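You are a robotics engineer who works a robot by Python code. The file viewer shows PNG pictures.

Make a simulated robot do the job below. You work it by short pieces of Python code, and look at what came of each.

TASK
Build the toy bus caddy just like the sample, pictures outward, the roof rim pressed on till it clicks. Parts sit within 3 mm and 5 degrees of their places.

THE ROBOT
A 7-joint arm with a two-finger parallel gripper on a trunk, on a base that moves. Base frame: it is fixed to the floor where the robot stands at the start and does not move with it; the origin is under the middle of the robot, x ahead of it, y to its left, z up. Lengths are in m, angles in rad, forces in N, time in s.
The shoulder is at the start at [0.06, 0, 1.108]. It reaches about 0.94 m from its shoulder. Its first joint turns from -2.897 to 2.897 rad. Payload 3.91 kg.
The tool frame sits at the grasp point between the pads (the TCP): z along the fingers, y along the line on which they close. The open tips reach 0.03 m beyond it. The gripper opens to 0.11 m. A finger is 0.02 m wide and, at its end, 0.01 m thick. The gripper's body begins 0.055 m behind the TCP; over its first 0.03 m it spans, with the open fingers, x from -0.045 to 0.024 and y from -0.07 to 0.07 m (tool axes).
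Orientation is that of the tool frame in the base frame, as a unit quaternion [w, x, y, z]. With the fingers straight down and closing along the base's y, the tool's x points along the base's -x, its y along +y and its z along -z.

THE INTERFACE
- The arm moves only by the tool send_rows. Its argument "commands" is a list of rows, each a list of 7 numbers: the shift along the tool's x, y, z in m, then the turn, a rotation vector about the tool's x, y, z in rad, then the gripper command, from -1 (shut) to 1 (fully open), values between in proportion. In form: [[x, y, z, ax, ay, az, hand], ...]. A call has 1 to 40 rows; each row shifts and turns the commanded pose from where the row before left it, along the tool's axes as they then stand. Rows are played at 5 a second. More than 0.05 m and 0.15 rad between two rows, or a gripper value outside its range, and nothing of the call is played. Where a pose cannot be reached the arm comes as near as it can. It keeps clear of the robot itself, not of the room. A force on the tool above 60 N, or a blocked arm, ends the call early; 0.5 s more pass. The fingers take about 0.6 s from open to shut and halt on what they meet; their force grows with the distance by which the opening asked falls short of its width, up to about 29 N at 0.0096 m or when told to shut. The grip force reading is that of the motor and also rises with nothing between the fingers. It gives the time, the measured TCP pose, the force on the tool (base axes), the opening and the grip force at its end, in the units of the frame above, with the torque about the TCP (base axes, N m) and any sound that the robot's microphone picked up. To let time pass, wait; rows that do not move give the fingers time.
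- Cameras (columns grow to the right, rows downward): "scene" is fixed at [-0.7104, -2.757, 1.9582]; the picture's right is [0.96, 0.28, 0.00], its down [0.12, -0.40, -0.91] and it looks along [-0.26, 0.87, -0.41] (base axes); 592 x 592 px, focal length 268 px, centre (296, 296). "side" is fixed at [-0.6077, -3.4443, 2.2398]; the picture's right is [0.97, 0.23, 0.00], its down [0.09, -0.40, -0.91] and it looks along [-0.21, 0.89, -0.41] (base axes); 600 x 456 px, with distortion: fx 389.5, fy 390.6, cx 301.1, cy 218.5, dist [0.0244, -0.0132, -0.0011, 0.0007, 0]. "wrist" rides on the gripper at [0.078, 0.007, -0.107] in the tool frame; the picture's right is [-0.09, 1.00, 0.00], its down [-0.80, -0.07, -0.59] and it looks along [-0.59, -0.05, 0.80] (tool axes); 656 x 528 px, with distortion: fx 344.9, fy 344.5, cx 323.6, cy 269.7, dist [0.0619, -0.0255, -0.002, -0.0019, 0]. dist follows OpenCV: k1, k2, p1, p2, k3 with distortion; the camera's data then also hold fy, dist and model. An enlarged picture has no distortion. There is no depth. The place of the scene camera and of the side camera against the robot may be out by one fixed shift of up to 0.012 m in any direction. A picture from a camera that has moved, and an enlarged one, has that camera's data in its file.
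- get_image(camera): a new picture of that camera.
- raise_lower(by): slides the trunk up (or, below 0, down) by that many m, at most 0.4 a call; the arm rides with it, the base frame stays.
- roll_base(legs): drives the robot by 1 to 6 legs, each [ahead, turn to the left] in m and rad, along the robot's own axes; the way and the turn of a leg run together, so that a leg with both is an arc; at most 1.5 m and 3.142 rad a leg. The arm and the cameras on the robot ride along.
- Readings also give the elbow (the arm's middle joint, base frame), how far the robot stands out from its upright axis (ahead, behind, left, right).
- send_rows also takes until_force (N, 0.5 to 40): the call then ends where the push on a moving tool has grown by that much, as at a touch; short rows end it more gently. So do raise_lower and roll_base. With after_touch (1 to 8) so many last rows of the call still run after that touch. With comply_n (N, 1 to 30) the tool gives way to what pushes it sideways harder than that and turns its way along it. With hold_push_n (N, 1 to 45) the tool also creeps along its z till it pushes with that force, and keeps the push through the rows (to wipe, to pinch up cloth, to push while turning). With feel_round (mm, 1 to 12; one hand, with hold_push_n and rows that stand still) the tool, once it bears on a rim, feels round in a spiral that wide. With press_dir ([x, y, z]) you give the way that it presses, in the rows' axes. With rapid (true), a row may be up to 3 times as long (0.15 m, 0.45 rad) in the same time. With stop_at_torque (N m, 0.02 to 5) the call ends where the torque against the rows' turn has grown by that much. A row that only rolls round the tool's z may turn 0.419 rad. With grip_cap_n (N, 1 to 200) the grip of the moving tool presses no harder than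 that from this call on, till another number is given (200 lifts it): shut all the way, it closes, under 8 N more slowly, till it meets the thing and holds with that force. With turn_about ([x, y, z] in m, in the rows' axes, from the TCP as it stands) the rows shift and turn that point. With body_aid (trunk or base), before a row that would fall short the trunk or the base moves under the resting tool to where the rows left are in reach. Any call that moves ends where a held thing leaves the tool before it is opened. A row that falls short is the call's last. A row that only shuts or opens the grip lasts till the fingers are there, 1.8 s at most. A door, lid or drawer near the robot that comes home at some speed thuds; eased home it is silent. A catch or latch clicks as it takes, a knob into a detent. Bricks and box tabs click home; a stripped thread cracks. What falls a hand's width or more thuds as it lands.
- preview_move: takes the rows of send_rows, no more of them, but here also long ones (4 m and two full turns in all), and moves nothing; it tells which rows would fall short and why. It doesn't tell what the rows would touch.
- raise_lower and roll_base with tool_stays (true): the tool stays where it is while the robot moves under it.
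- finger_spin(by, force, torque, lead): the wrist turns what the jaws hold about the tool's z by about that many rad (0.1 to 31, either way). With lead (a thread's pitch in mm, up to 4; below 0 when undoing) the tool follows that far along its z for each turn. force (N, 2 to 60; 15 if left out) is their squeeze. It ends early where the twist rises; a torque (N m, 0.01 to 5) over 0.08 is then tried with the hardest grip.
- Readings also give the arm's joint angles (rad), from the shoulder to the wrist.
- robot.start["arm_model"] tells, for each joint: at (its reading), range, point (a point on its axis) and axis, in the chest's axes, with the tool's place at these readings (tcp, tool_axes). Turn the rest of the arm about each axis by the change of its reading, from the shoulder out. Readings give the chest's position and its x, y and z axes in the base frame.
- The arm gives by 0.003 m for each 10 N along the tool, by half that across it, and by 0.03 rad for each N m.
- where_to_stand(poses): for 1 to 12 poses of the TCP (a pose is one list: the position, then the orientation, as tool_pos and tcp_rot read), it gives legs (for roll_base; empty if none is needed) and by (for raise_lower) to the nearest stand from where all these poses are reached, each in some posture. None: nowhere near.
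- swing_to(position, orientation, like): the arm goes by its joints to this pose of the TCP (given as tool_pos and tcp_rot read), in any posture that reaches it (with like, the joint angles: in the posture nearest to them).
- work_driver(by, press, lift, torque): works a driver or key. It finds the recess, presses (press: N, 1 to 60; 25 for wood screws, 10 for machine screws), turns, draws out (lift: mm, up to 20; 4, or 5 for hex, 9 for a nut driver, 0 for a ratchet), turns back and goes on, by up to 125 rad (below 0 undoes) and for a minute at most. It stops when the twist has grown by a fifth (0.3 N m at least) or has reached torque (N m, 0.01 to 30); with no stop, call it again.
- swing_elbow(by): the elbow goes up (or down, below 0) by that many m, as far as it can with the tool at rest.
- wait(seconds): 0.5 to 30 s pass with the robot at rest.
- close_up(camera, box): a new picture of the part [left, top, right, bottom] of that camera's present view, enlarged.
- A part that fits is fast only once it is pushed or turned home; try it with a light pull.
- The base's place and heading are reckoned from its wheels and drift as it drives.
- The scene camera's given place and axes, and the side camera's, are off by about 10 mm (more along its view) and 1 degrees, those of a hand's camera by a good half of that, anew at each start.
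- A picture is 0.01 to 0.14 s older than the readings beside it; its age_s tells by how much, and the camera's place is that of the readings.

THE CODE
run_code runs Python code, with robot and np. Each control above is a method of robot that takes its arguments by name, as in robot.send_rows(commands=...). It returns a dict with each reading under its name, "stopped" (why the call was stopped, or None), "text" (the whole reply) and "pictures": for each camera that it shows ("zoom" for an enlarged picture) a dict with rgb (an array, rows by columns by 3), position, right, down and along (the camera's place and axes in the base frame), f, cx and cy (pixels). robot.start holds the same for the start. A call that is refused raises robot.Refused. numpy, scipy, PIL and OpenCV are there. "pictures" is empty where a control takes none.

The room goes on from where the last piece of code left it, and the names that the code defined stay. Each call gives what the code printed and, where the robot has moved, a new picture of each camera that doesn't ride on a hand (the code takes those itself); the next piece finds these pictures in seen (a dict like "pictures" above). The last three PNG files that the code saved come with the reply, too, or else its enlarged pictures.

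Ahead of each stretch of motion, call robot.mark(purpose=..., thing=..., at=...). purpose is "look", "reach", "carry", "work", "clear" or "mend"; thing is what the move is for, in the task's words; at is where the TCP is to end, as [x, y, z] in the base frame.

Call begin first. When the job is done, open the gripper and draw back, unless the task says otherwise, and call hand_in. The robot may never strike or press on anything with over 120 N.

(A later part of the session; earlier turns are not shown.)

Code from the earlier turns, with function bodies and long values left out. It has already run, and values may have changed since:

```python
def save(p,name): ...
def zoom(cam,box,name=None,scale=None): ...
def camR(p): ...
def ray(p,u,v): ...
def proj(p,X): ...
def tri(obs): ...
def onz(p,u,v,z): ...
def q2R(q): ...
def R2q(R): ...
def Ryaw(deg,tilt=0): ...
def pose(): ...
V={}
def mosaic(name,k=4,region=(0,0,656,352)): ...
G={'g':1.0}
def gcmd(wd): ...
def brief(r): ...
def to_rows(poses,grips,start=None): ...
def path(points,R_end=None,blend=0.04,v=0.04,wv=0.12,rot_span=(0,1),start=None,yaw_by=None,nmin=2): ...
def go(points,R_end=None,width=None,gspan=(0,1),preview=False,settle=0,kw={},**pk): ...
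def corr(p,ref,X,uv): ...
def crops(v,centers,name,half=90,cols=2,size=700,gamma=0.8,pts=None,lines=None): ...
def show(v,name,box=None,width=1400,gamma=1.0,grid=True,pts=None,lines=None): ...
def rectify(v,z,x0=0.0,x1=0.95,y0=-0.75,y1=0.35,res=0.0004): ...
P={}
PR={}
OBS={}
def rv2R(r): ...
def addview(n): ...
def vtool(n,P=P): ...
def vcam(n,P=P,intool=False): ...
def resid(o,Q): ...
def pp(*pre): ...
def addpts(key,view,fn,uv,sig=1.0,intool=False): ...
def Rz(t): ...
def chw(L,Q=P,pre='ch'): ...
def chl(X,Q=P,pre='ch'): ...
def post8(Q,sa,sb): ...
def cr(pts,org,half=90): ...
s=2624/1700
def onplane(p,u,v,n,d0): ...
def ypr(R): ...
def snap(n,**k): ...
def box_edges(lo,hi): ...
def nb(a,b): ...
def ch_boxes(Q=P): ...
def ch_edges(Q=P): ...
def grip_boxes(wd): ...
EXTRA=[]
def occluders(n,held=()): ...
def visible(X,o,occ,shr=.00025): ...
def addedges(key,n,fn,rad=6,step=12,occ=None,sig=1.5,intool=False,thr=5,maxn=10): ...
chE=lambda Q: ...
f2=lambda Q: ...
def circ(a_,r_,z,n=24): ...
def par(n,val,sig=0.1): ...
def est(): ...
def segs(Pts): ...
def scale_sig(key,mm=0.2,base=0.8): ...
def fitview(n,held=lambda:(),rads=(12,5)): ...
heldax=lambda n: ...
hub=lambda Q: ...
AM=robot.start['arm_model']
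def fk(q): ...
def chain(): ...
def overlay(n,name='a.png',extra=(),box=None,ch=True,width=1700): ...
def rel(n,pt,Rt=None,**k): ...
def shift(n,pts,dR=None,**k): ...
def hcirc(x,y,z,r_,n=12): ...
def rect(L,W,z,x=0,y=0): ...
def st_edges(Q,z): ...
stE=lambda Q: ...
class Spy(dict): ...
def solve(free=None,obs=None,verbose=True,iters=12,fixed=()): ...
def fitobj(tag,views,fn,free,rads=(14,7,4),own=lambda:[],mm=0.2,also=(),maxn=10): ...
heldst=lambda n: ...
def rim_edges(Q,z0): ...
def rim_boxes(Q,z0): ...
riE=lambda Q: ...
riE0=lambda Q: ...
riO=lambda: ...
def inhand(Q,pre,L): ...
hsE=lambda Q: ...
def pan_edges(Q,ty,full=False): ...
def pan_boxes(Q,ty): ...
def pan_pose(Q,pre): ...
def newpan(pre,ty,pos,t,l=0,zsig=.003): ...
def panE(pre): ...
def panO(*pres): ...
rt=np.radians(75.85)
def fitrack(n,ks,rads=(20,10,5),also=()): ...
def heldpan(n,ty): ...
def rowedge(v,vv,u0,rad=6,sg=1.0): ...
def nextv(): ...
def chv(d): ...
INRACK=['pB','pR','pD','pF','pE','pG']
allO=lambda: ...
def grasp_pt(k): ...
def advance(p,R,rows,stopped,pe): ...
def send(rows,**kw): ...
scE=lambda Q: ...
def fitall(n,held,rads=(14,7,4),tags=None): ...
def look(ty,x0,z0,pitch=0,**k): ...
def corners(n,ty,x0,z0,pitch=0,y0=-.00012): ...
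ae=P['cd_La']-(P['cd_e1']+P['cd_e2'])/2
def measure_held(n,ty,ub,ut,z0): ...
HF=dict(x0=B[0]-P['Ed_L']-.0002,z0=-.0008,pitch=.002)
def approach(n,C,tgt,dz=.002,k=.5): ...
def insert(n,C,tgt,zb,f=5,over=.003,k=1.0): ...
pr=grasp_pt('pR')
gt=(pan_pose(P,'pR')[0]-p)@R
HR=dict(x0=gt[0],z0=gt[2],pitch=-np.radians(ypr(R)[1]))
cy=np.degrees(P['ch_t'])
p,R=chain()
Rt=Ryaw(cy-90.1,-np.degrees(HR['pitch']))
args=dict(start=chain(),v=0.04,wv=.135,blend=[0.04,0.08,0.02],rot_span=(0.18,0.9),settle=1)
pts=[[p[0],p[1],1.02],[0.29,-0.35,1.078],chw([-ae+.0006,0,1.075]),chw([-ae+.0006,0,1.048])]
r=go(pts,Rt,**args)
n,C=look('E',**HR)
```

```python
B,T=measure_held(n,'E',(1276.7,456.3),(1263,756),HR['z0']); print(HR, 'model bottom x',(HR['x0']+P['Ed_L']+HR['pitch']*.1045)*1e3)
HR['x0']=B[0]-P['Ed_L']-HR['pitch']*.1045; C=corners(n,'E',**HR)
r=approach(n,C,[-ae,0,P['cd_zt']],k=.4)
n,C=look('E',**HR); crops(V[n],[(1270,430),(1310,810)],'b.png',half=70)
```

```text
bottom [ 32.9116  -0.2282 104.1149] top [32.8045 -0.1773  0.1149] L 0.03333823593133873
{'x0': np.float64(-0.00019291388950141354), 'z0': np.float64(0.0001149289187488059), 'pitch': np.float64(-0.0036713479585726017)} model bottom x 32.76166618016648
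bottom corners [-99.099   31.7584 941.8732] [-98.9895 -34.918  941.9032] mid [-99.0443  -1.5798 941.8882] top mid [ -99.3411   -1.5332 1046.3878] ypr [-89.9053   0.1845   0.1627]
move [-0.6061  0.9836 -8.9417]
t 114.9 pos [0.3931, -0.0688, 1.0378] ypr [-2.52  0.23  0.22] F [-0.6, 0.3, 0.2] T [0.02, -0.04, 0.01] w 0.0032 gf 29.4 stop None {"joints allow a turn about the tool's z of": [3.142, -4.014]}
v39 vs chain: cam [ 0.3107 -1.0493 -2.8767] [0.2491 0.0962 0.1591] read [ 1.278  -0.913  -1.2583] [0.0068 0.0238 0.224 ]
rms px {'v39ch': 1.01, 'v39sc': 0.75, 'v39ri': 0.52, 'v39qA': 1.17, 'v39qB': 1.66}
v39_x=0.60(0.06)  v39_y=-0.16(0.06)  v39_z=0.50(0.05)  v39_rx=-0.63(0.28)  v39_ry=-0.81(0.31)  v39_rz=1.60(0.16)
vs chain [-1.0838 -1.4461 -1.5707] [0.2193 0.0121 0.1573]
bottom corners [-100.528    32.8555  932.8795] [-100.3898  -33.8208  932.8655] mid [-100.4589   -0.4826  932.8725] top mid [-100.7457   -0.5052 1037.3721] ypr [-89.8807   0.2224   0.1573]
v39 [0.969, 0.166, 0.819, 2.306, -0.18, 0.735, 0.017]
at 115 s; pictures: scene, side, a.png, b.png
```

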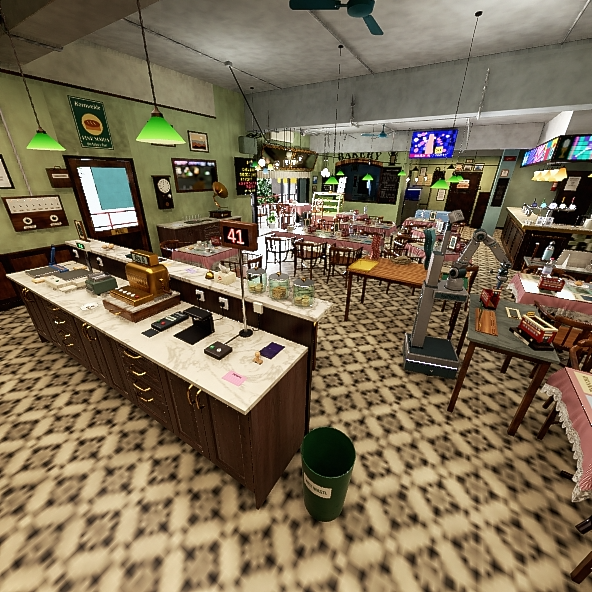

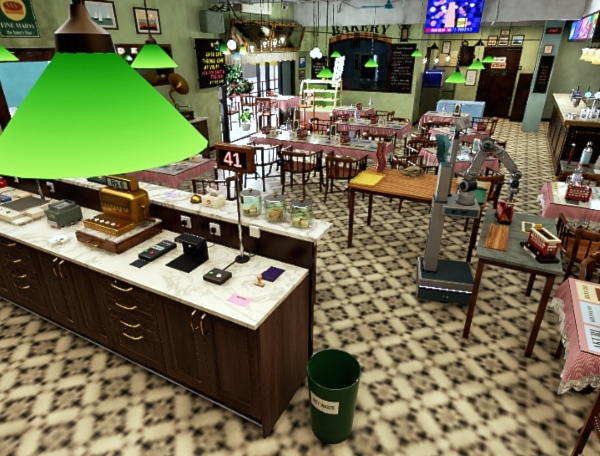

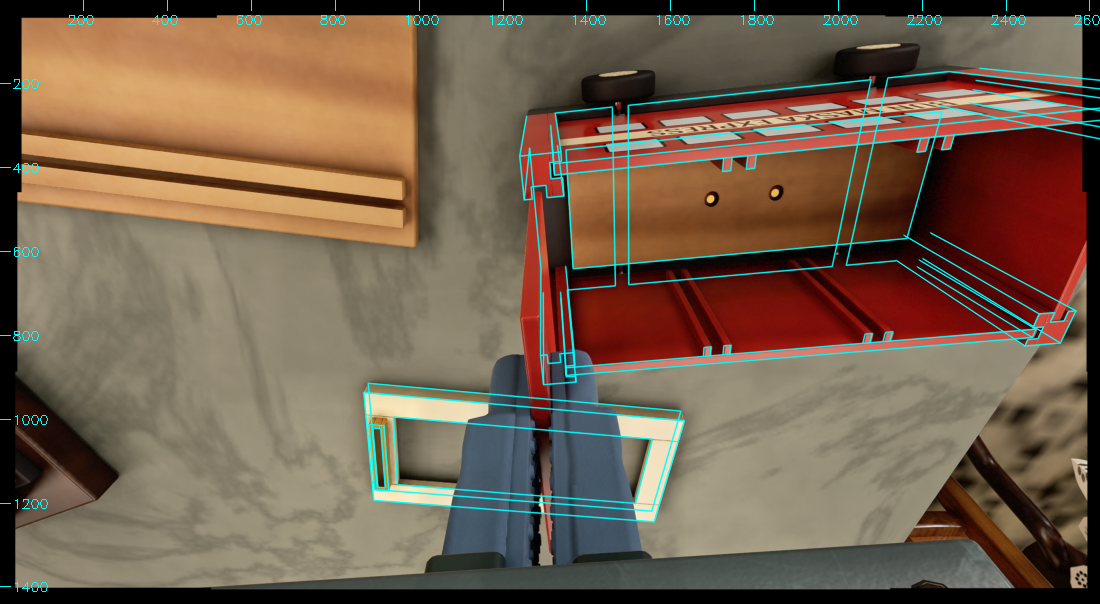

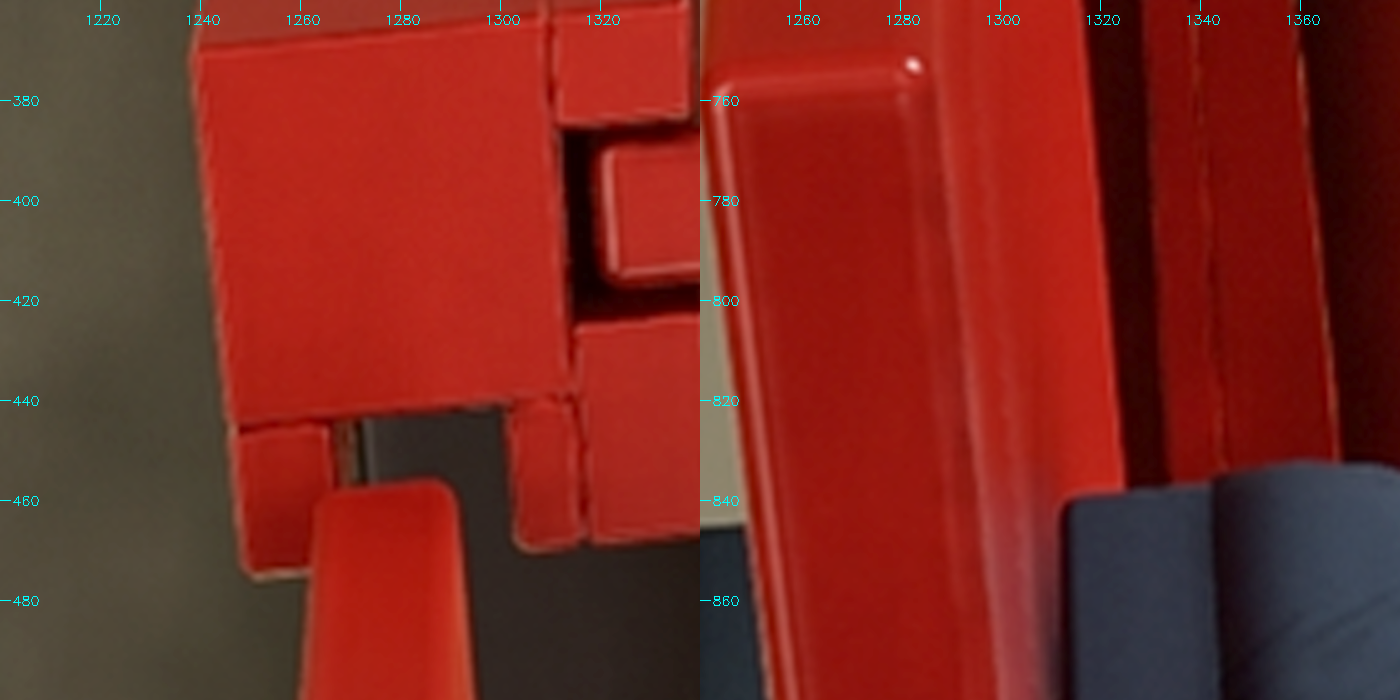

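```python
r=insert(n,C,[-ae,0],P['cd_zc'],f=4,k=.95)
n,C=look('E',**HR)
```

```text
corr [0.8765 0.4585 0.    ] depth 0.11021444574434125
t 121.1 pos [0.3931, -0.0679, 0.9302] ypr [-2.52  0.12  0.23] F [-0.7, 0.0, 1.1] T [0.0, -0.01, 0.02] w 0.0032 gf 28.9 stop stopped in row 28: the force on the tool changed by as much as was asked; the commanded pose now lies on the row's line, as far along as the tool got {"joints allow a turn about the tool's z of": [4.363, -4.014], 'stopped in row 28': "the force on the tool changed by as much as was asked; the commanded pose now lies on the row's line, as far along as the tool got"}
v40 vs chain: cam [ 1.5688 -2.1549  0.1818] [0.1995 0.1201 0.0281] read [ 1.6989 -0.9082 -0.1818] [ 0.0066 -0.0908  0.2266]
rms px {'v40ch': 1.41, 'v40sc': 0.65, 'v40ri': 0.47, 'v40qA': 1.26}
v40_x=-0.70(0.03)  v40_y=0.37(0.03)  v40_z=-0.47(0.06)  v40_rx=0.25(0.26)  v40_ry=0.33(0.32)  v40_rz=1.81(0.29)
vs chain [-1.1238 -0.9815 -0.4704] [0.207  0.034  0.1405]
bottom corners [-99.715   33.8185 825.316 ] [-99.591  -32.8578 825.2765] mid [-99.653    0.4803 825.2963] top mid [-99.9092   0.4179 929.7959] ypr [-89.893    0.2443   0.1405]
v40 [0.709, 0.442, 0.569, 2.386, -0.562, 0.443, 0.377]
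at 121 s; pictures: scene, side, a.png
```

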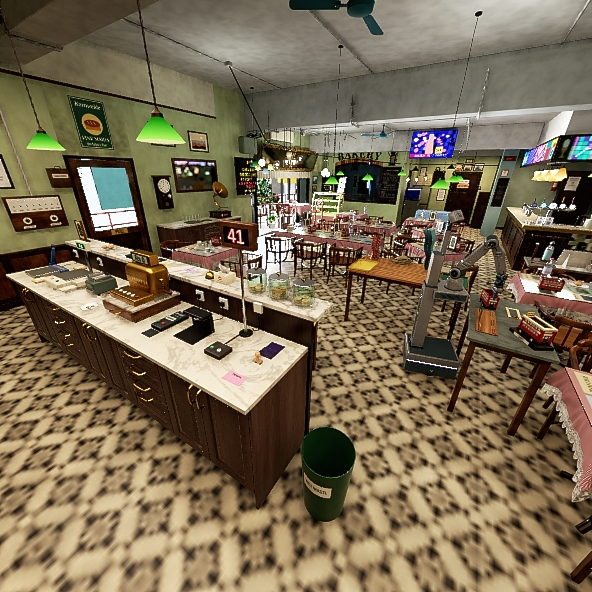

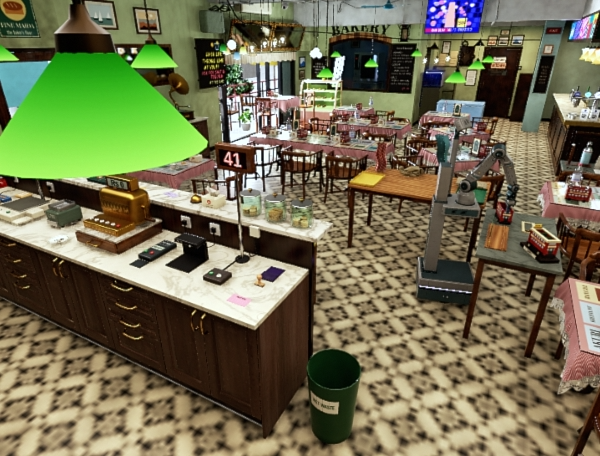

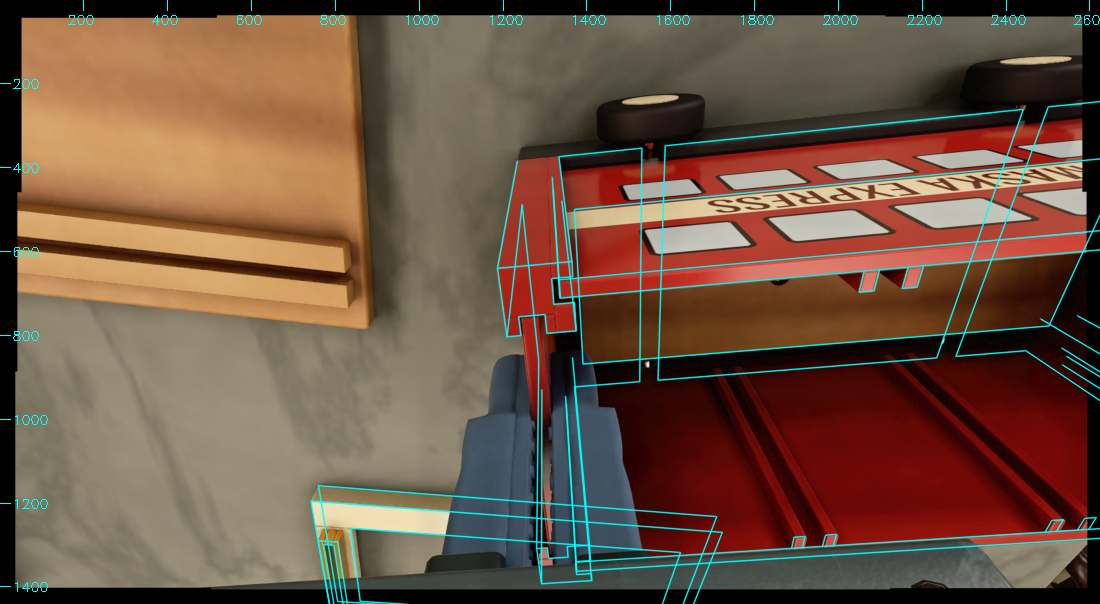

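```python
pe=grasp_pt('pE'); print(pe)
p,R=chain()
for ps,tl in [(-104.15,0),(-104.15,10),(-104.15,15),(-104.15,18),(75.85,-12)]:
    Rt=Ryaw(ps,tl); wr=pe-Rt[:,2]*.205; print(ps,tl,np.linalg.norm(wr[:2]-[.06,0]))
    go([[p[0],p[1],1.0],[pe[0]+.008,pe[1]+0.004,0.995],pe+[0,0,0.04],pe],Rt,preview=True,start=chain(),blend=[0.03,0.03,.01],rot_span=(0.15,0.7),v=.045,wv=.135)
for q4 in (2.5,2.53,2.5656):
    q=np.array(AM['at']); q[3]=q4; pp_,RR,_=fk(q); print(q4,np.linalg.norm(pp_-RR[:,2]*.205-[.06,0,0]))
```

```text
[ 0.2718 -0.1615  0.9083]
-104.15 0 0.2663412967061499
18 would fall short: row 16, 17, 18 (row 16: joint 4 at its end (1 is at the shoulder); short by 0.012 m and 0.017 rad; the last pose is in reach with the trunk moved by -0.1 m; with body_aid the robot looks for a place from which the rows are in reach)
-104.15 10 0.28225255606518274
18 every row is in reach
-104.15 15 0.29133177737367927
18 every row is in reach
-104.15 18 0.29703381049976385
18 every row is in reach
75.85 -12 0.28581150359140456
15 every row is in reach
2.5 0.30321677061718877
2.53 0.2932078253620358
2.5656 0.2812507382959278
at 121 s; pictures: scene, side
```

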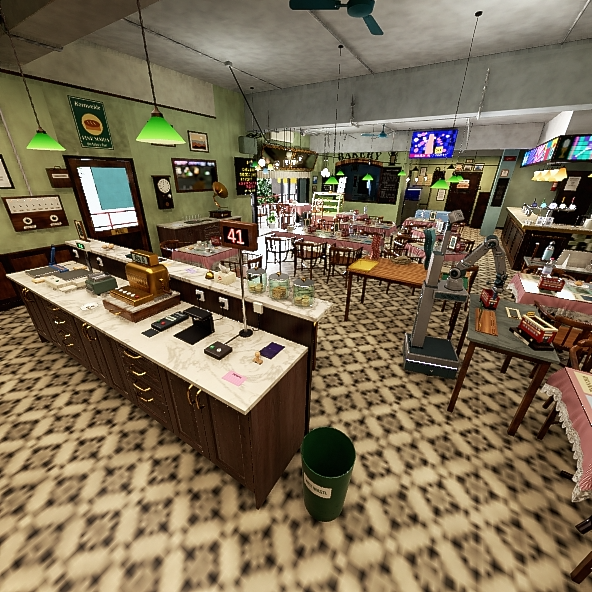

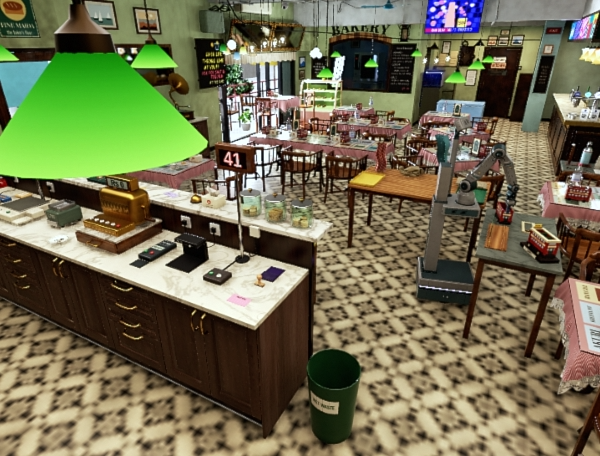

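```python
print('platform corner',onz(vcam('v20'),350*s,900*s,.948))
robot.mark(purpose='clear',thing='rear panel',at=list(chw([-ae,0,0.98])))
r=send([[0,0,0,0,0,0,gcmd(0.022)]])
newpan('qR','E',chw([-.0998,.0004,.9301]),P['ch_t']+np.pi/2); EXTRA.append(lambda:panO('qR')()[0])
BIAS=np.array([.001,-.001,-.0008])
robot.mark(purpose='reach',thing='first divider',at=list(pe))
p,R=chain(); Rt=Ryaw(-104.3,15)
r=go([[p[0],p[1],1.0],[pe[0]+.015,pe[1]-0.004,0.997],pe+[0,0,0.042]-BIAS],Rt,start=chain(),blend=[0.03,0.035],rot_span=(0.17,0.8),v=.04,wv=.135,width=.028,gspan=(.3,.7),settle=1)
n=nextv(); v=snap(n); fitrack(n,['pE','pD'],rads=(14,7,4)); print(r['text'])
overlay(n,extra=np.vstack([panE(k)(P) for k in INRACK]+[riE(P)]),width=1300)
```

```text
platform corner [ 0.1641 -0.1073  0.948 ]
t 121.7 pos [0.3931, -0.0679, 0.9301] ypr [-2.52  0.12  0.23] F [0.0, -0.7, -0.9] T [-0.01, -0.03, 0.0] w 0.0221 gf 0.1 stop None {'mean force': [-0.03, 0.06, 0.37], "joints allow a turn about the tool's z of": [4.363, -4.014]}
t 125.4 pos [0.2713, -0.1608, 0.9506] ypr [-104.36   15.22   -0.12] F [0.1, 0.1, 0.0] T [-0.01, 0.03, 0.0] w 0.0286 gf 0.0 stop None {"joints allow a turn about the tool's z of": [3.142, -5.236]}
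v41 vs chain: cam [ 0.4311 -2.1596 -0.6952] [ 0.056   0.1658 -0.0255] read [ 0.4951 -0.3182 -0.4919] [-0.0567  0.2184 -0.1156]
rms px {'v41pE': 1.21}
v41_x=-1.74(0.08)  v41_y=-0.35(0.15)  v41_z=0.09(0.34)  v41_rx=0.51(1.44)  v41_ry=2.57(1.22)  v41_rz=0.24(1.10)
[ 0.2695 -0.1621  0.9506] [-104.3274   15.1838   -0.226 ]
t: 125.4
tool_pos: [0.2713, -0.1608, 0.9506]
tcp_rot: [-0.082, 0.783, 0.608, 0.104]
contact_force: [0.1, 0.1, 0.0]
torque: [-0.01, 0.03, 0.0]
grip_width: 0.0286
gripper_force: 0.0
joint angles: [1.187, 0.284, 0.393, 2.529, 0.244, 0.501, 0.796]
elbow: [0.1273, -0.1243, 1.4612]
joints allow a turn about the tool's z of: [3.142, -5.236]
trunk travel left (down, up): [-0.553, 0.057]
robot x, y, heading: [-0.0015, -0.0015, 0.001]
stands out: [0.327, 0.25, 0.258, 0.275]
chest position: [0.0002, 0.0001, 1.1091]
chest axes: [[1.0, 0.0, -0.0001], [0.0, 1.0, 0.0002], [0.0001, -0.0002, 1.0]]
at 125 s; pictures: scene, side, a.png
```

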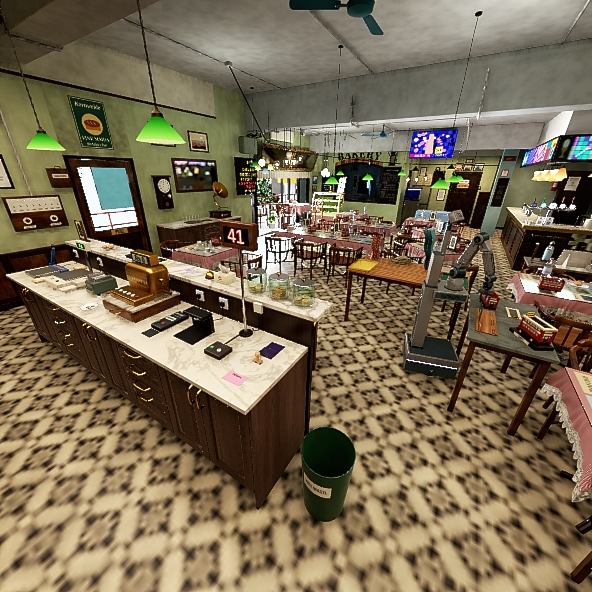

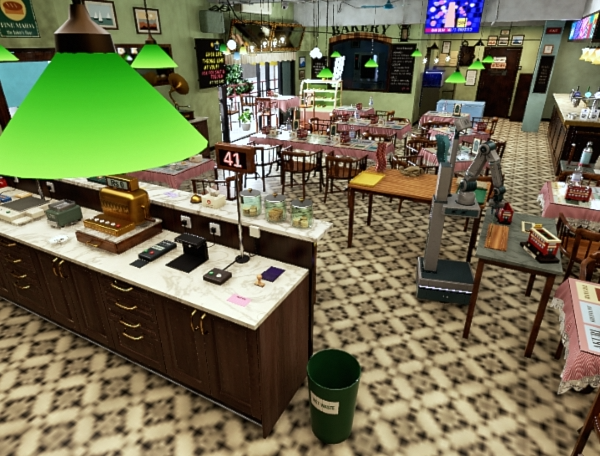

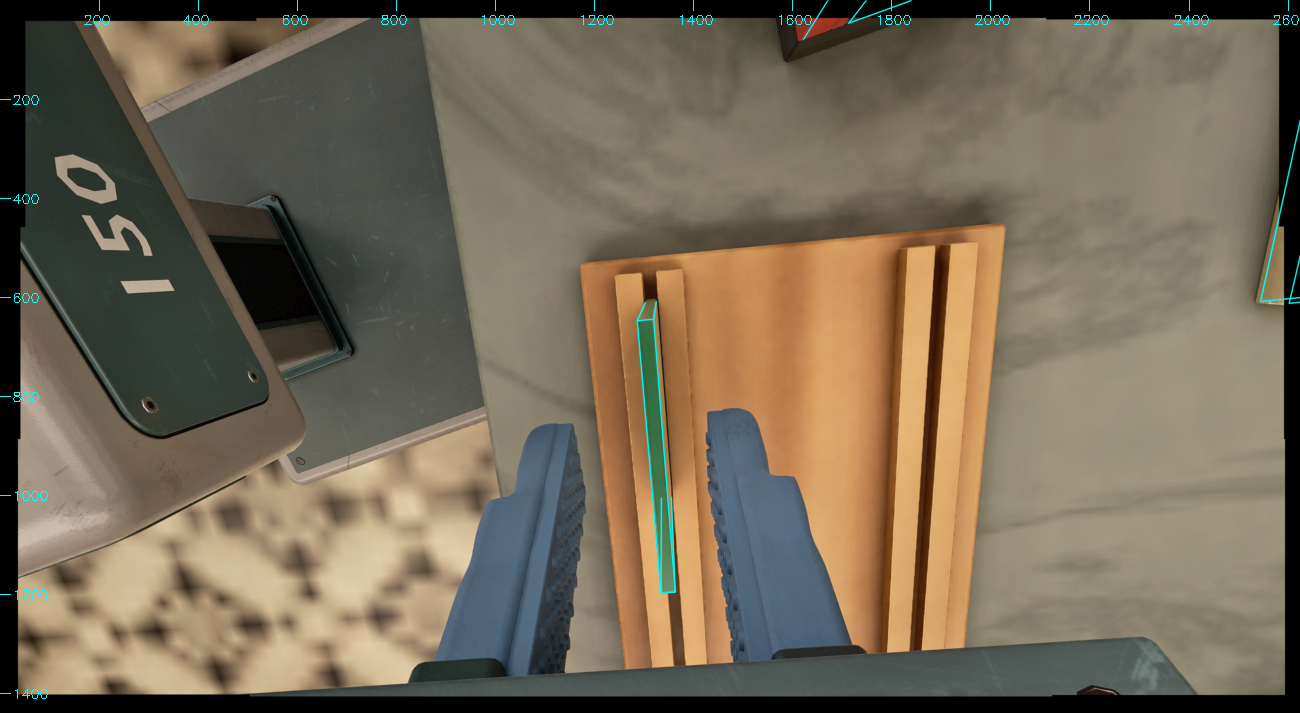

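```python
par('Dd_H',.0965,.0003)
r=shift(n,pe-[.0003,0,0],v=0.012,width=0.016,settle=1)
r=send([[0,0,0,0,0,0,-1]])
assert 0.002<r['grip_width']<0.005
INRACK.remove('pE')
n=nextv(); v=snap(n,region=(164,0,492,352)); p,R=vtool(n); gt=(pan_pose(P,'pE')[0]-p)@R; print('top in tool',gt*1e3,ypr(R)); HE=dict(x0=gt[0],z0=gt[2],pitch=-np.radians(ypr(R)[1]))
def slot(sa):
    out=[]
    for k in ('qA','qB'):
        p,R=pan_pose(P,k); c=[chl(p+R@[g*P['Sd_rc'],-.002,0]) for g in (1,-1)]; out.append([x for x in c if x[0]*sa>0][0])
    out=np.array(out); d=out[0]-out[1]; yw=-np.degrees(np.arctan2(d[0],d[1])); print('slot',out*1e3,'yaw',yw); return out.mean(0),yw
sm,sy=slot(-1)
robot.mark(purpose='carry',thing='first divider',at=list(chw([sm[0],sm[1],0.93])))
p,R=chain(); Rt=Ryaw(cy-90.15+sy,-np.degrees(HE['pitch']))
args=dict(start=chain(),v=0.04,wv=.135,blend=[0.07,0.02],rot_span=(0.15,0.88),settle=1)
pts=[[p[0],p[1],1.07],chw([sm[0],sm[1],1.068]),chw([sm[0],sm[1],1.04])-BIAS]
go(pts,Rt,preview=True,**args)
r=go(pts,Rt,**args)
def heldpan(n,ty):
    L=P[ty+'d_L']+.003; H=P[ty+'d_H']+.003
    def f():
        p,R=vtool(n); R=Ryaw(ypr(R)[0])
        return [(p,R,[nb([-L,-.0035,-.003],[L,.0035,.03]),nb([-L,-.004,.03],[L,.0045,H])])]
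    return f
n,C=look('D',**HE); crops(V[n],[(1290,560),(1290,680)],'b.png',half=90)
```

```text
t 127.1 pos [0.273, -0.1613, 0.9079] ypr [-104.3   15.3   -0.2] F [0.1, 0.2, -1.1] T [0.03, 0.0, -0.05] w 0.0152 gf 0.1 stop None {"joints allow a turn about the tool's z of": [3.142, -5.236]}
t 127.7 pos [0.2732, -0.1614, 0.9079] ypr [-104.36   15.22   -0.12] F [1.2, 0.2, 0.4] T [0.0, -0.02, -0.01] w 0.0033 gf 28.7 stop None {'mean force': [0.23, -0.05, 0.24], "joints allow a turn about the tool's z of": [3.142, -5.236]}
v42 vs chain: cam [-0.8126 -3.4044 -0.5325] [ 0.1001  0.2176 -0.1505] read [ 0.4177 -1.5119 -0.9004] [-0.0567  0.2184 -0.1156]
top in tool [ 0.6669 -0.8155 -0.0322] [-104.2783   15.218    -0.1331]
slot [[-31.5658  36.67   930.3645]
 [-32.7953 -37.0344 929.886 ]] yaw -0.9556452584904428
17 every row is in reach
t 131.6 pos [0.3974, -0.0002, 1.0404] ypr [-3.67 15.07  0.21] F [-0.6, 0.4, 0.0] T [0.01, -0.03, -0.02] w 0.0033 gf 29.1 stop None {"joints allow a turn about the tool's z of": [2.967, -4.363]}
v43 vs chain: cam [ 1.2178 -1.2907 -0.0752] [-0.0261 -0.1144  0.1954] read [ 2.5608 -0.565  -0.4   ] [-0.1389 -0.1511  0.2081]
rms px {'v43ch': 1.22, 'v43sc': 0.48, 'v43ri': 0.26, 'v43qA': 1.99, 'v43qB': 1.18}
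v43_x=-0.66(0.06)  v43_y=0.01(0.07)  v43_z=-0.20(0.05)  v43_rx=0.94(0.36)  v43_ry=0.40(0.36)  v43_rz=2.50(0.17)
vs chain [-0.8605 -1.2672 -0.4389] [ 0.0749 -0.1066  0.256 ]
bottom corners [-31.1011  35.4757 944.0008] [-32.4593 -35.3907 944.1325] mid [-31.7802   0.0425 944.0666] top mid [ -32.193     0.2297 1040.5656] ypr [-91.0307  15.1114   0.256 ]
v43 [0.724, 0.319, 0.815, 2.162, -0.216, 1.031, 0.297]
at 132 s; pictures: scene, side, a.png, b.png
```

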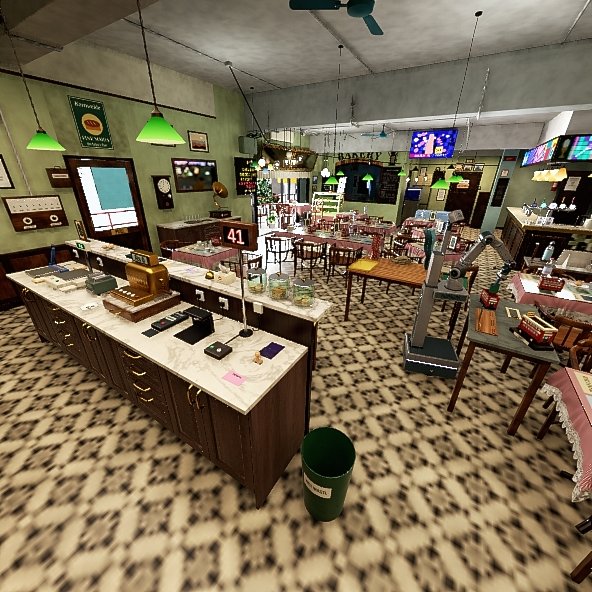

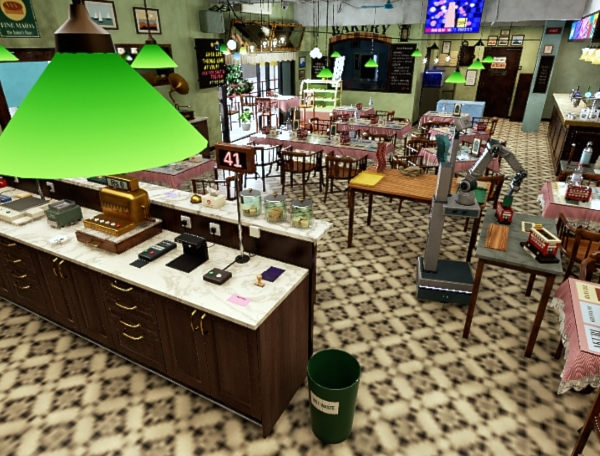

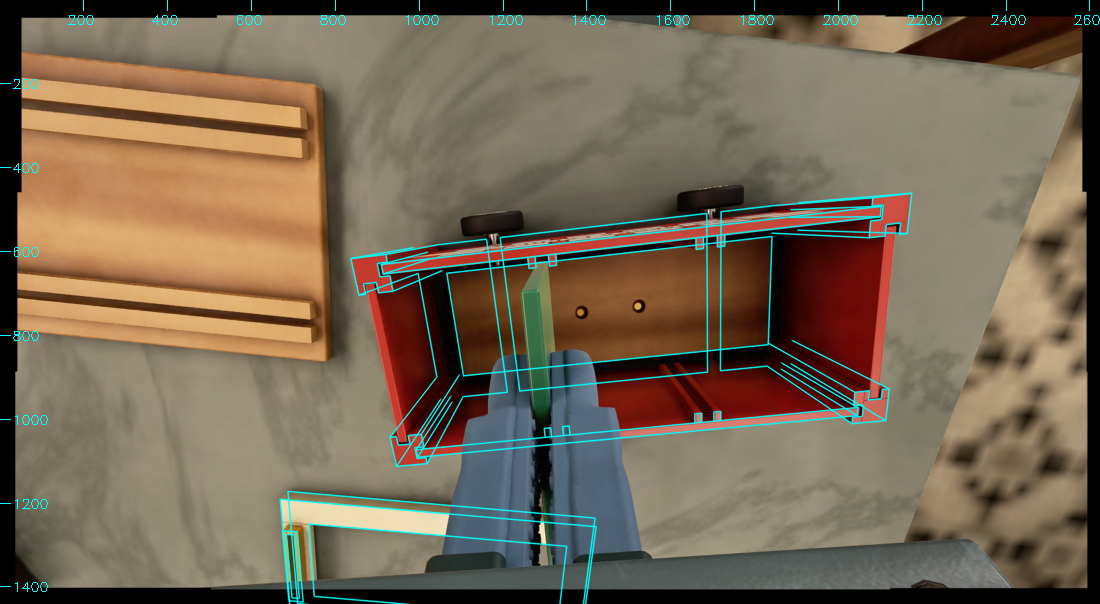

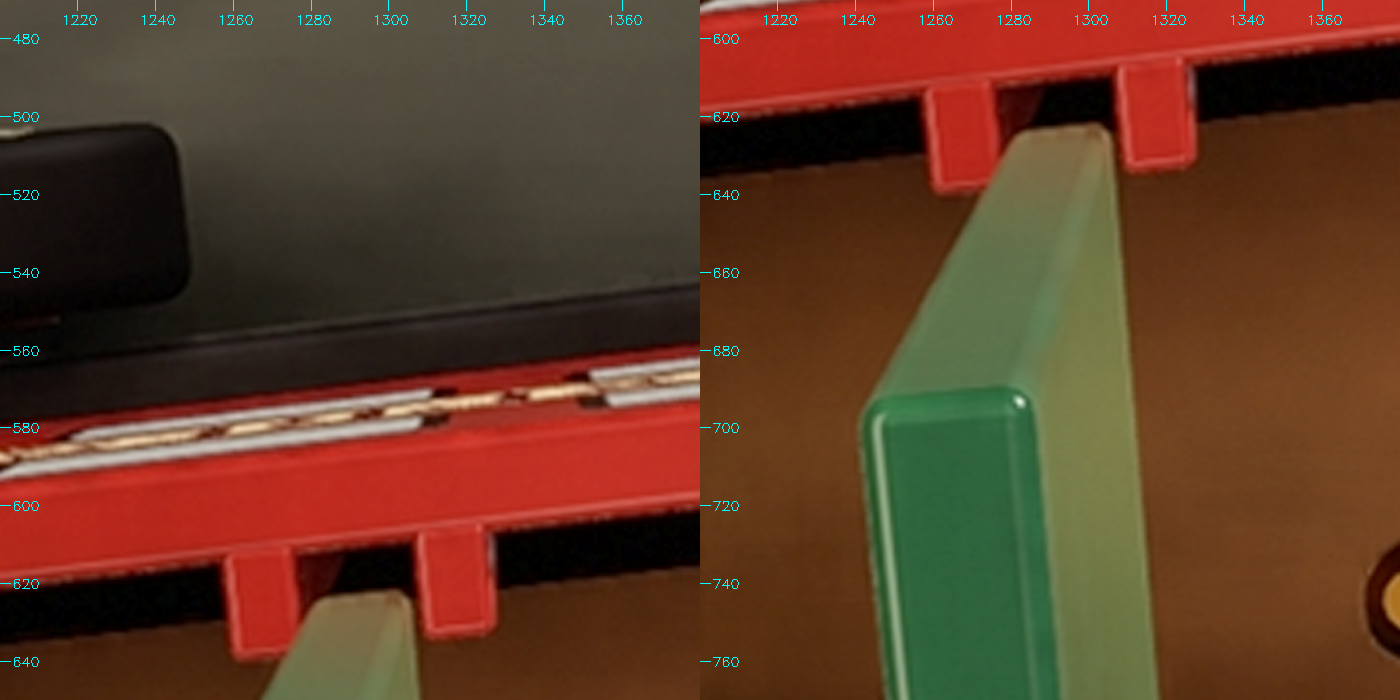

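```python
for k in list(OBS):
    if k[-2:] in ('qA','qB') and int(OBS[k]['view'][1:])<38: del OBS[k]
for k in ('qA','qB'): par(k+'_l',0,.005); PR[k+'_z']=(P['cd_zc']+.1045,.0002)
solve(verbose=False); fitall(n,heldpan(n,'D'),rads=(3,)); solve(verbose=False); pp('he','qA','qB','Sd')
sm,sy=slot(-1); C=corners(n,'D',**HE); c=vcam(n)
Bm=chl(onz(c,1293,622.3,C[0,2]+.0005)); print('seen bottom corner',Bm*1e3,'top',chl(onz(c,1263,690,C[2,2]-.0005))*1e3,C[2]*1e3,'slot seen',chl(onz(c,1290.5,609,.930))*1e3)
HE['x0']+=Bm[1]-C[0,1]; C=corners(n,'D',**HE)
r=approach(n,C,[sm[0],sm[1],.9302],k=0)
n,C=look('D',**HE); crops(V[n],[(1290,630)],'b.png',half=60,cols=1)
```

```text
rms px {'v43ch': 0.94, 'v43sc': 0.31, 'v43ri': 0.28, 'v43qA': 1.36, 'v43qB': 1.01}
v43_x=-0.67(0.06)  v43_y=0.07(0.07)  v43_z=-0.22(0.05)  v43_rx=0.66(0.36)  v43_ry=0.32(0.34)  v43_rz=2.21(0.17)
vs chain [-0.8103 -1.2571 -0.4578] [ 0.0541 -0.1122  0.2399]
he_x=0.79(0.09)  he_y=0.39(0.08)  he_z=0.34(0.21)  he_rx=1.53(0.29)  he_ry=-5.58(0.32)  he_rz=3.83(0.42)  he_f=-1.88(0.33)
qA_x=358.63(0.09)  qA_y=33.63(0.10)  qA_z=930.18(0.16)  qA_t=1528.56(0.54)  qA_l=-1.44(1.44)  qA_p=-0.04(0.66)
qB_x=436.09(0.13)  qB_y=29.41(0.12)  qB_z=930.09(0.17)  qB_t=4668.68(0.75)  qB_l=5.84(1.86)  qB_p=-0.67(0.67)
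Sd_L=94.27(0.05)  Sd_T=1.81(0.01)  Sd_rc=32.04(0.03)  Sd_ri=2.59(0.03)  Sd_ro=5.40(0.03)  Sd_rp=4.04(0.05)  Sd_rz=-0.26(0.10)  Sd_H=104.50(0.20)
slot [[-31.522   36.5266 930.1818]
 [-32.4553 -37.0012 930.0957]] yaw -0.7272130329880984
bottom corners [-31.0085  35.5828 943.9642] [-32.4014 -35.3493 944.1023] mid [-31.7049   0.1168 944.0332] top mid [ -32.0853    0.3122 1040.5323] ypr [-91.063   15.1063   0.2362]
seen bottom corner [-30.9953  35.55   944.4642] top [ -31.4736   35.6113 1039.9632] [ -31.3888   35.7783 1040.4632] slot seen [-31.5893  36.807  930.    ]
bottom corners [-31.0091  35.5511 943.9556] [-32.402  -35.381  944.0937] mid [-31.7055   0.085  944.0247] top mid [ -32.0859    0.2805 1040.5237] ypr [-91.063   15.1063   0.2362]
move [ -0.2831  -0.3223 -11.8247]
t 133.3 pos [0.3964, -0.0013, 1.0284] ypr [-3.67 15.18  0.2 ] F [0.5, 0.7, -0.1] T [0.0, 0.01, -0.02] w 0.0033 gf 28.5 stop None {"joints allow a turn about the tool's z of": [2.967, -4.363]}
v44 vs chain: cam [ 0.3552 -0.1569 -0.7972] [-0.0422 -0.1825  0.2273] read [ 1.2507 -1.3685 -0.5753] [-0.1391 -0.0375  0.2043]
rms px {'v44ch': 1.13, 'v44sc': 0.37, 'v44ri': 0.24, 'v44qA': 1.63, 'v44qB': 1.13}
v44_x=0.09(0.05)  v44_y=-0.01(0.07)  v44_z=-0.24(0.05)  v44_rx=0.50(0.37)  v44_ry=0.96(0.34)  v44_rz=0.76(0.17)
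vs chain [-0.736  -0.92   -0.9274] [-0.0401 -0.0536  0.2417]
bottom corners [-31.1679  35.6713 931.7121] [-32.6732 -35.2587 931.7783] mid [-31.9205   0.2063 931.7452] top mid [ -32.3115    0.3046 1028.2443] ypr [-91.1523  15.1644   0.2417]
v44 [0.707, 0.346, 0.799, 2.175, -0.239, 1.0, 0.318]
at 133 s; pictures: scene, side, a.png, b.png
```

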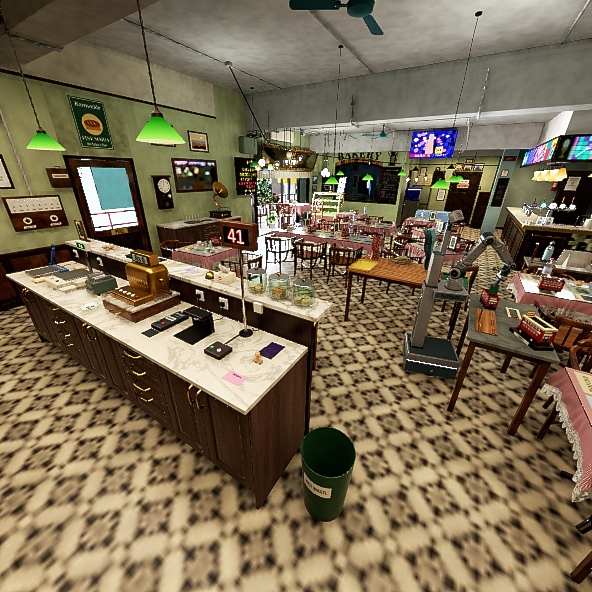

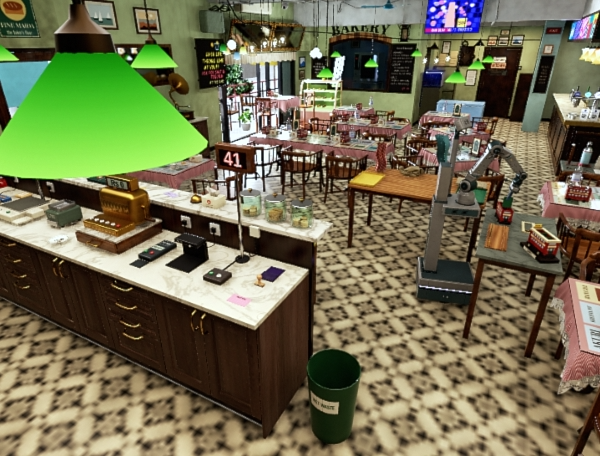

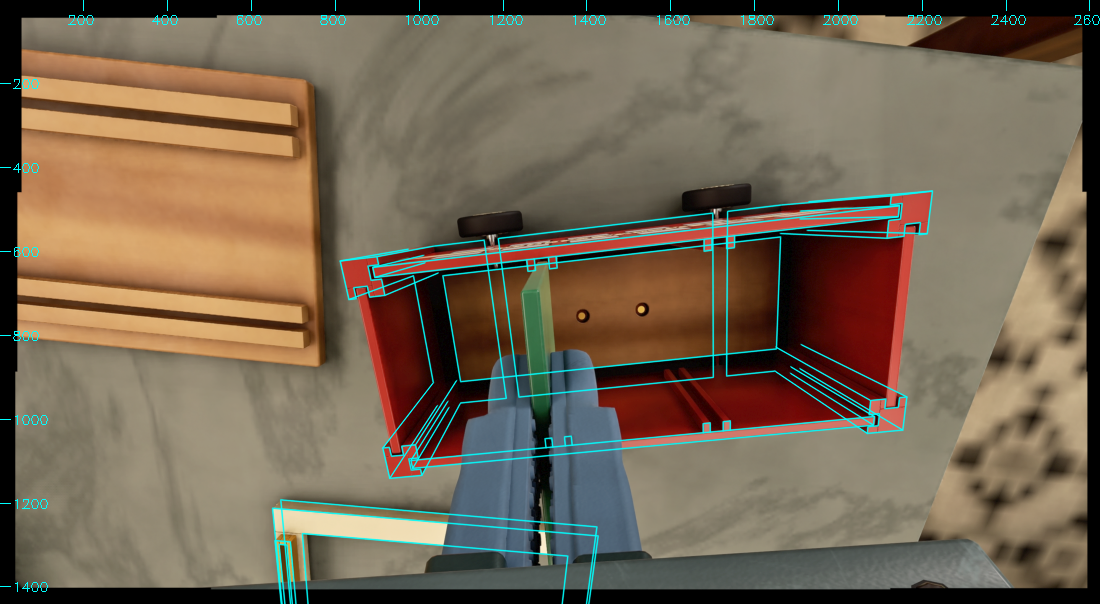

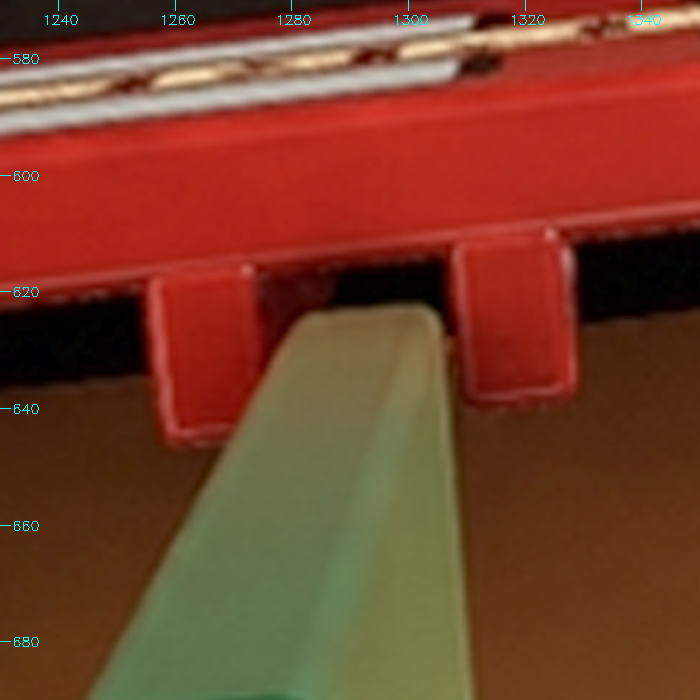

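```python
r=insert(n,C,[sm[0],sm[1]+.0001],P['sc_z'],f=4)
n,C=look('D',**HE)
```

```text
corr [-0.0681 -0.3436  0.    ] depth 0.10075561008789169
t 139.1 pos [0.3968, 0.0001, 0.9303] ypr [-3.67 15.18  0.2 ] F [-0.6, -0.5, 0.9] T [-0.02, -0.02, 0.03] w 0.0033 gf 28.9 stop stopped in row 26: the force on the tool changed by as much as was asked; the commanded pose now lies on the row's line, as far along as the tool got {"joints allow a turn about the tool's z of": [4.014, -4.189], 'stopped in row 26': "the force on the tool changed by as much as was asked; the commanded pose now lies on the row's line, as far along as the tool got"}
v45 vs chain: cam [ 0.1609 -0.1905  0.0879] [ 0.0071 -0.0609  0.2417] read [ 1.3103  0.114  -0.0879] [-0.1391 -0.0375  0.2043]
rms px {'v45ch': 1.36, 'v45sc': 0.35, 'v45qA': 1.88, 'v45qB': 1.43}
v45_x=-0.56(0.02)  v45_y=-0.63(0.04)  v45_z=-0.18(0.06)  v45_rx=0.04(0.54)  v45_ry=-1.12(0.39)  v45_rz=1.69(0.20)
vs chain [-0.6635 -0.2073 -0.1839] [ 0.0324 -0.1128  0.2297]
bottom corners [-31.2323  35.9425 833.8309] [-32.644  -34.9893 833.9705] mid [-31.9381   0.4766 833.9007] top mid [-32.3078   0.6738 930.3998] ypr [-91.0799  15.1052   0.2297]
v45 [0.569, 0.569, 0.654, 2.231, -0.442, 0.768, 0.483]
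at 139 s; pictures: scene, side, a.png
```

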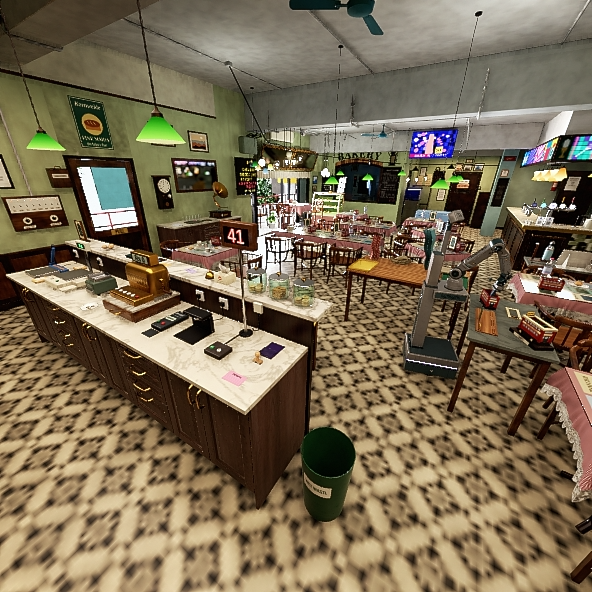

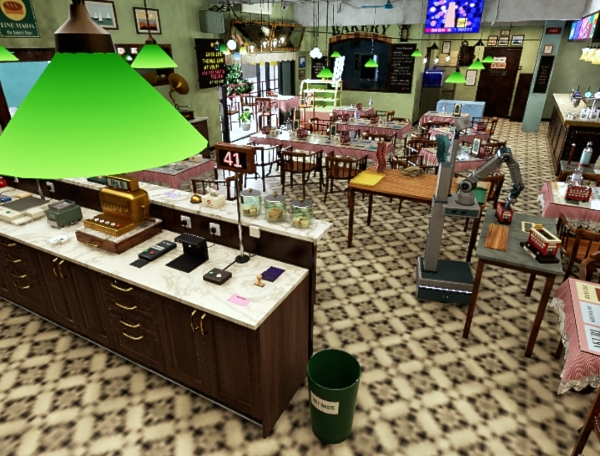

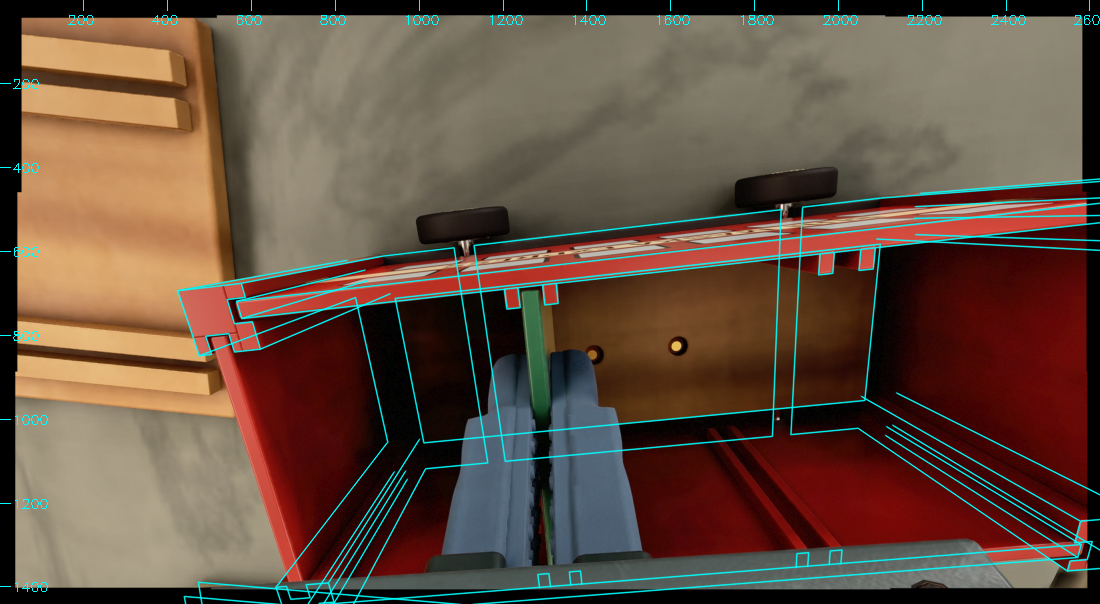

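```python
robot.mark(purpose='clear',thing='first divider',at=list(chw([sm[0],0,0.98])))
r=send([[0,0,0,0,0,0,gcmd(0.022)]])
newpan('qE','D',chw([-.032,.0005,.9302]),P['ch_t']-np.pi/2-.016); EXTRA.append(lambda:panO('qE')()[0])
pd=grasp_pt('pD'); print(pd); BIAS=np.array([.0007,-.0009,-.0004])
robot.mark(purpose='reach',thing='second divider',at=list(pd))
p,R=chain(); Rt=Ryaw(75.75)
pts=[[p[0],p[1],1.0],[pd[0]+.01,pd[1]+0.015,0.992],pd+[0,0,0.04]-BIAS]
args=dict(start=chain(),blend=[0.03,0.04],rot_span=(0.13,0.88),v=.045,wv=.135,width=.028,gspan=(.3,.7),settle=1)
go(pts,Rt,preview=True,**args); r=go(pts,Rt,**args)
n=nextv(); v=snap(n); fitrack(n,['pD'],rads=(20,10,4)); print(r['joint angles'])
overlay(n,extra=np.vstack([panE(k)(P) for k in INRACK]+[riE(P)]),width=1300)
```

```text
t 139.6 pos [0.3969, 0.0002, 0.9302] ypr [-3.67 15.18  0.2 ] F [-0.1, 0.9, -0.2] T [0.03, 0.0, 0.0] w 0.0221 gf 0.0 stop None {'mean force': [0.51, 0.22, 0.32], "joints allow a turn about the tool's z of": [4.014, -4.189]}
[ 0.2275 -0.3361  0.9092]
15 every row is in reach
t 143.0 pos [0.2261, -0.337, 0.9494] ypr [75.46 -0.18 -0.14] F [0.3, 0.9, 0.0] T [0.02, 0.03, 0.0] w 0.0283 gf 0.0 stop None {"joints allow a turn about the tool's z of": [6.283, -1.571]}
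v46 vs chain: cam [-2.2936 -0.6915 -1.1288] [-0.1971 -0.2185 -0.1847] read [-0.6937 -1.8322 -0.1652] [-0.2912 -0.1812 -0.1402]
rms px {'v46pD': 0.84}
v46_x=-0.31(0.09)  v46_y=-0.34(0.16)  v46_z=0.01(0.33)  v46_rx=-0.72(1.40)  v46_ry=-0.89(1.08)  v46_rz=1.92(0.92)
[ 0.225  -0.3368  0.9489] [75.616  -0.1725 -0.2222]
[1.782, 0.513, 0.778, 2.269, -0.654, 0.593, -1.822]
at 143 s; pictures: scene, side, a.png
```

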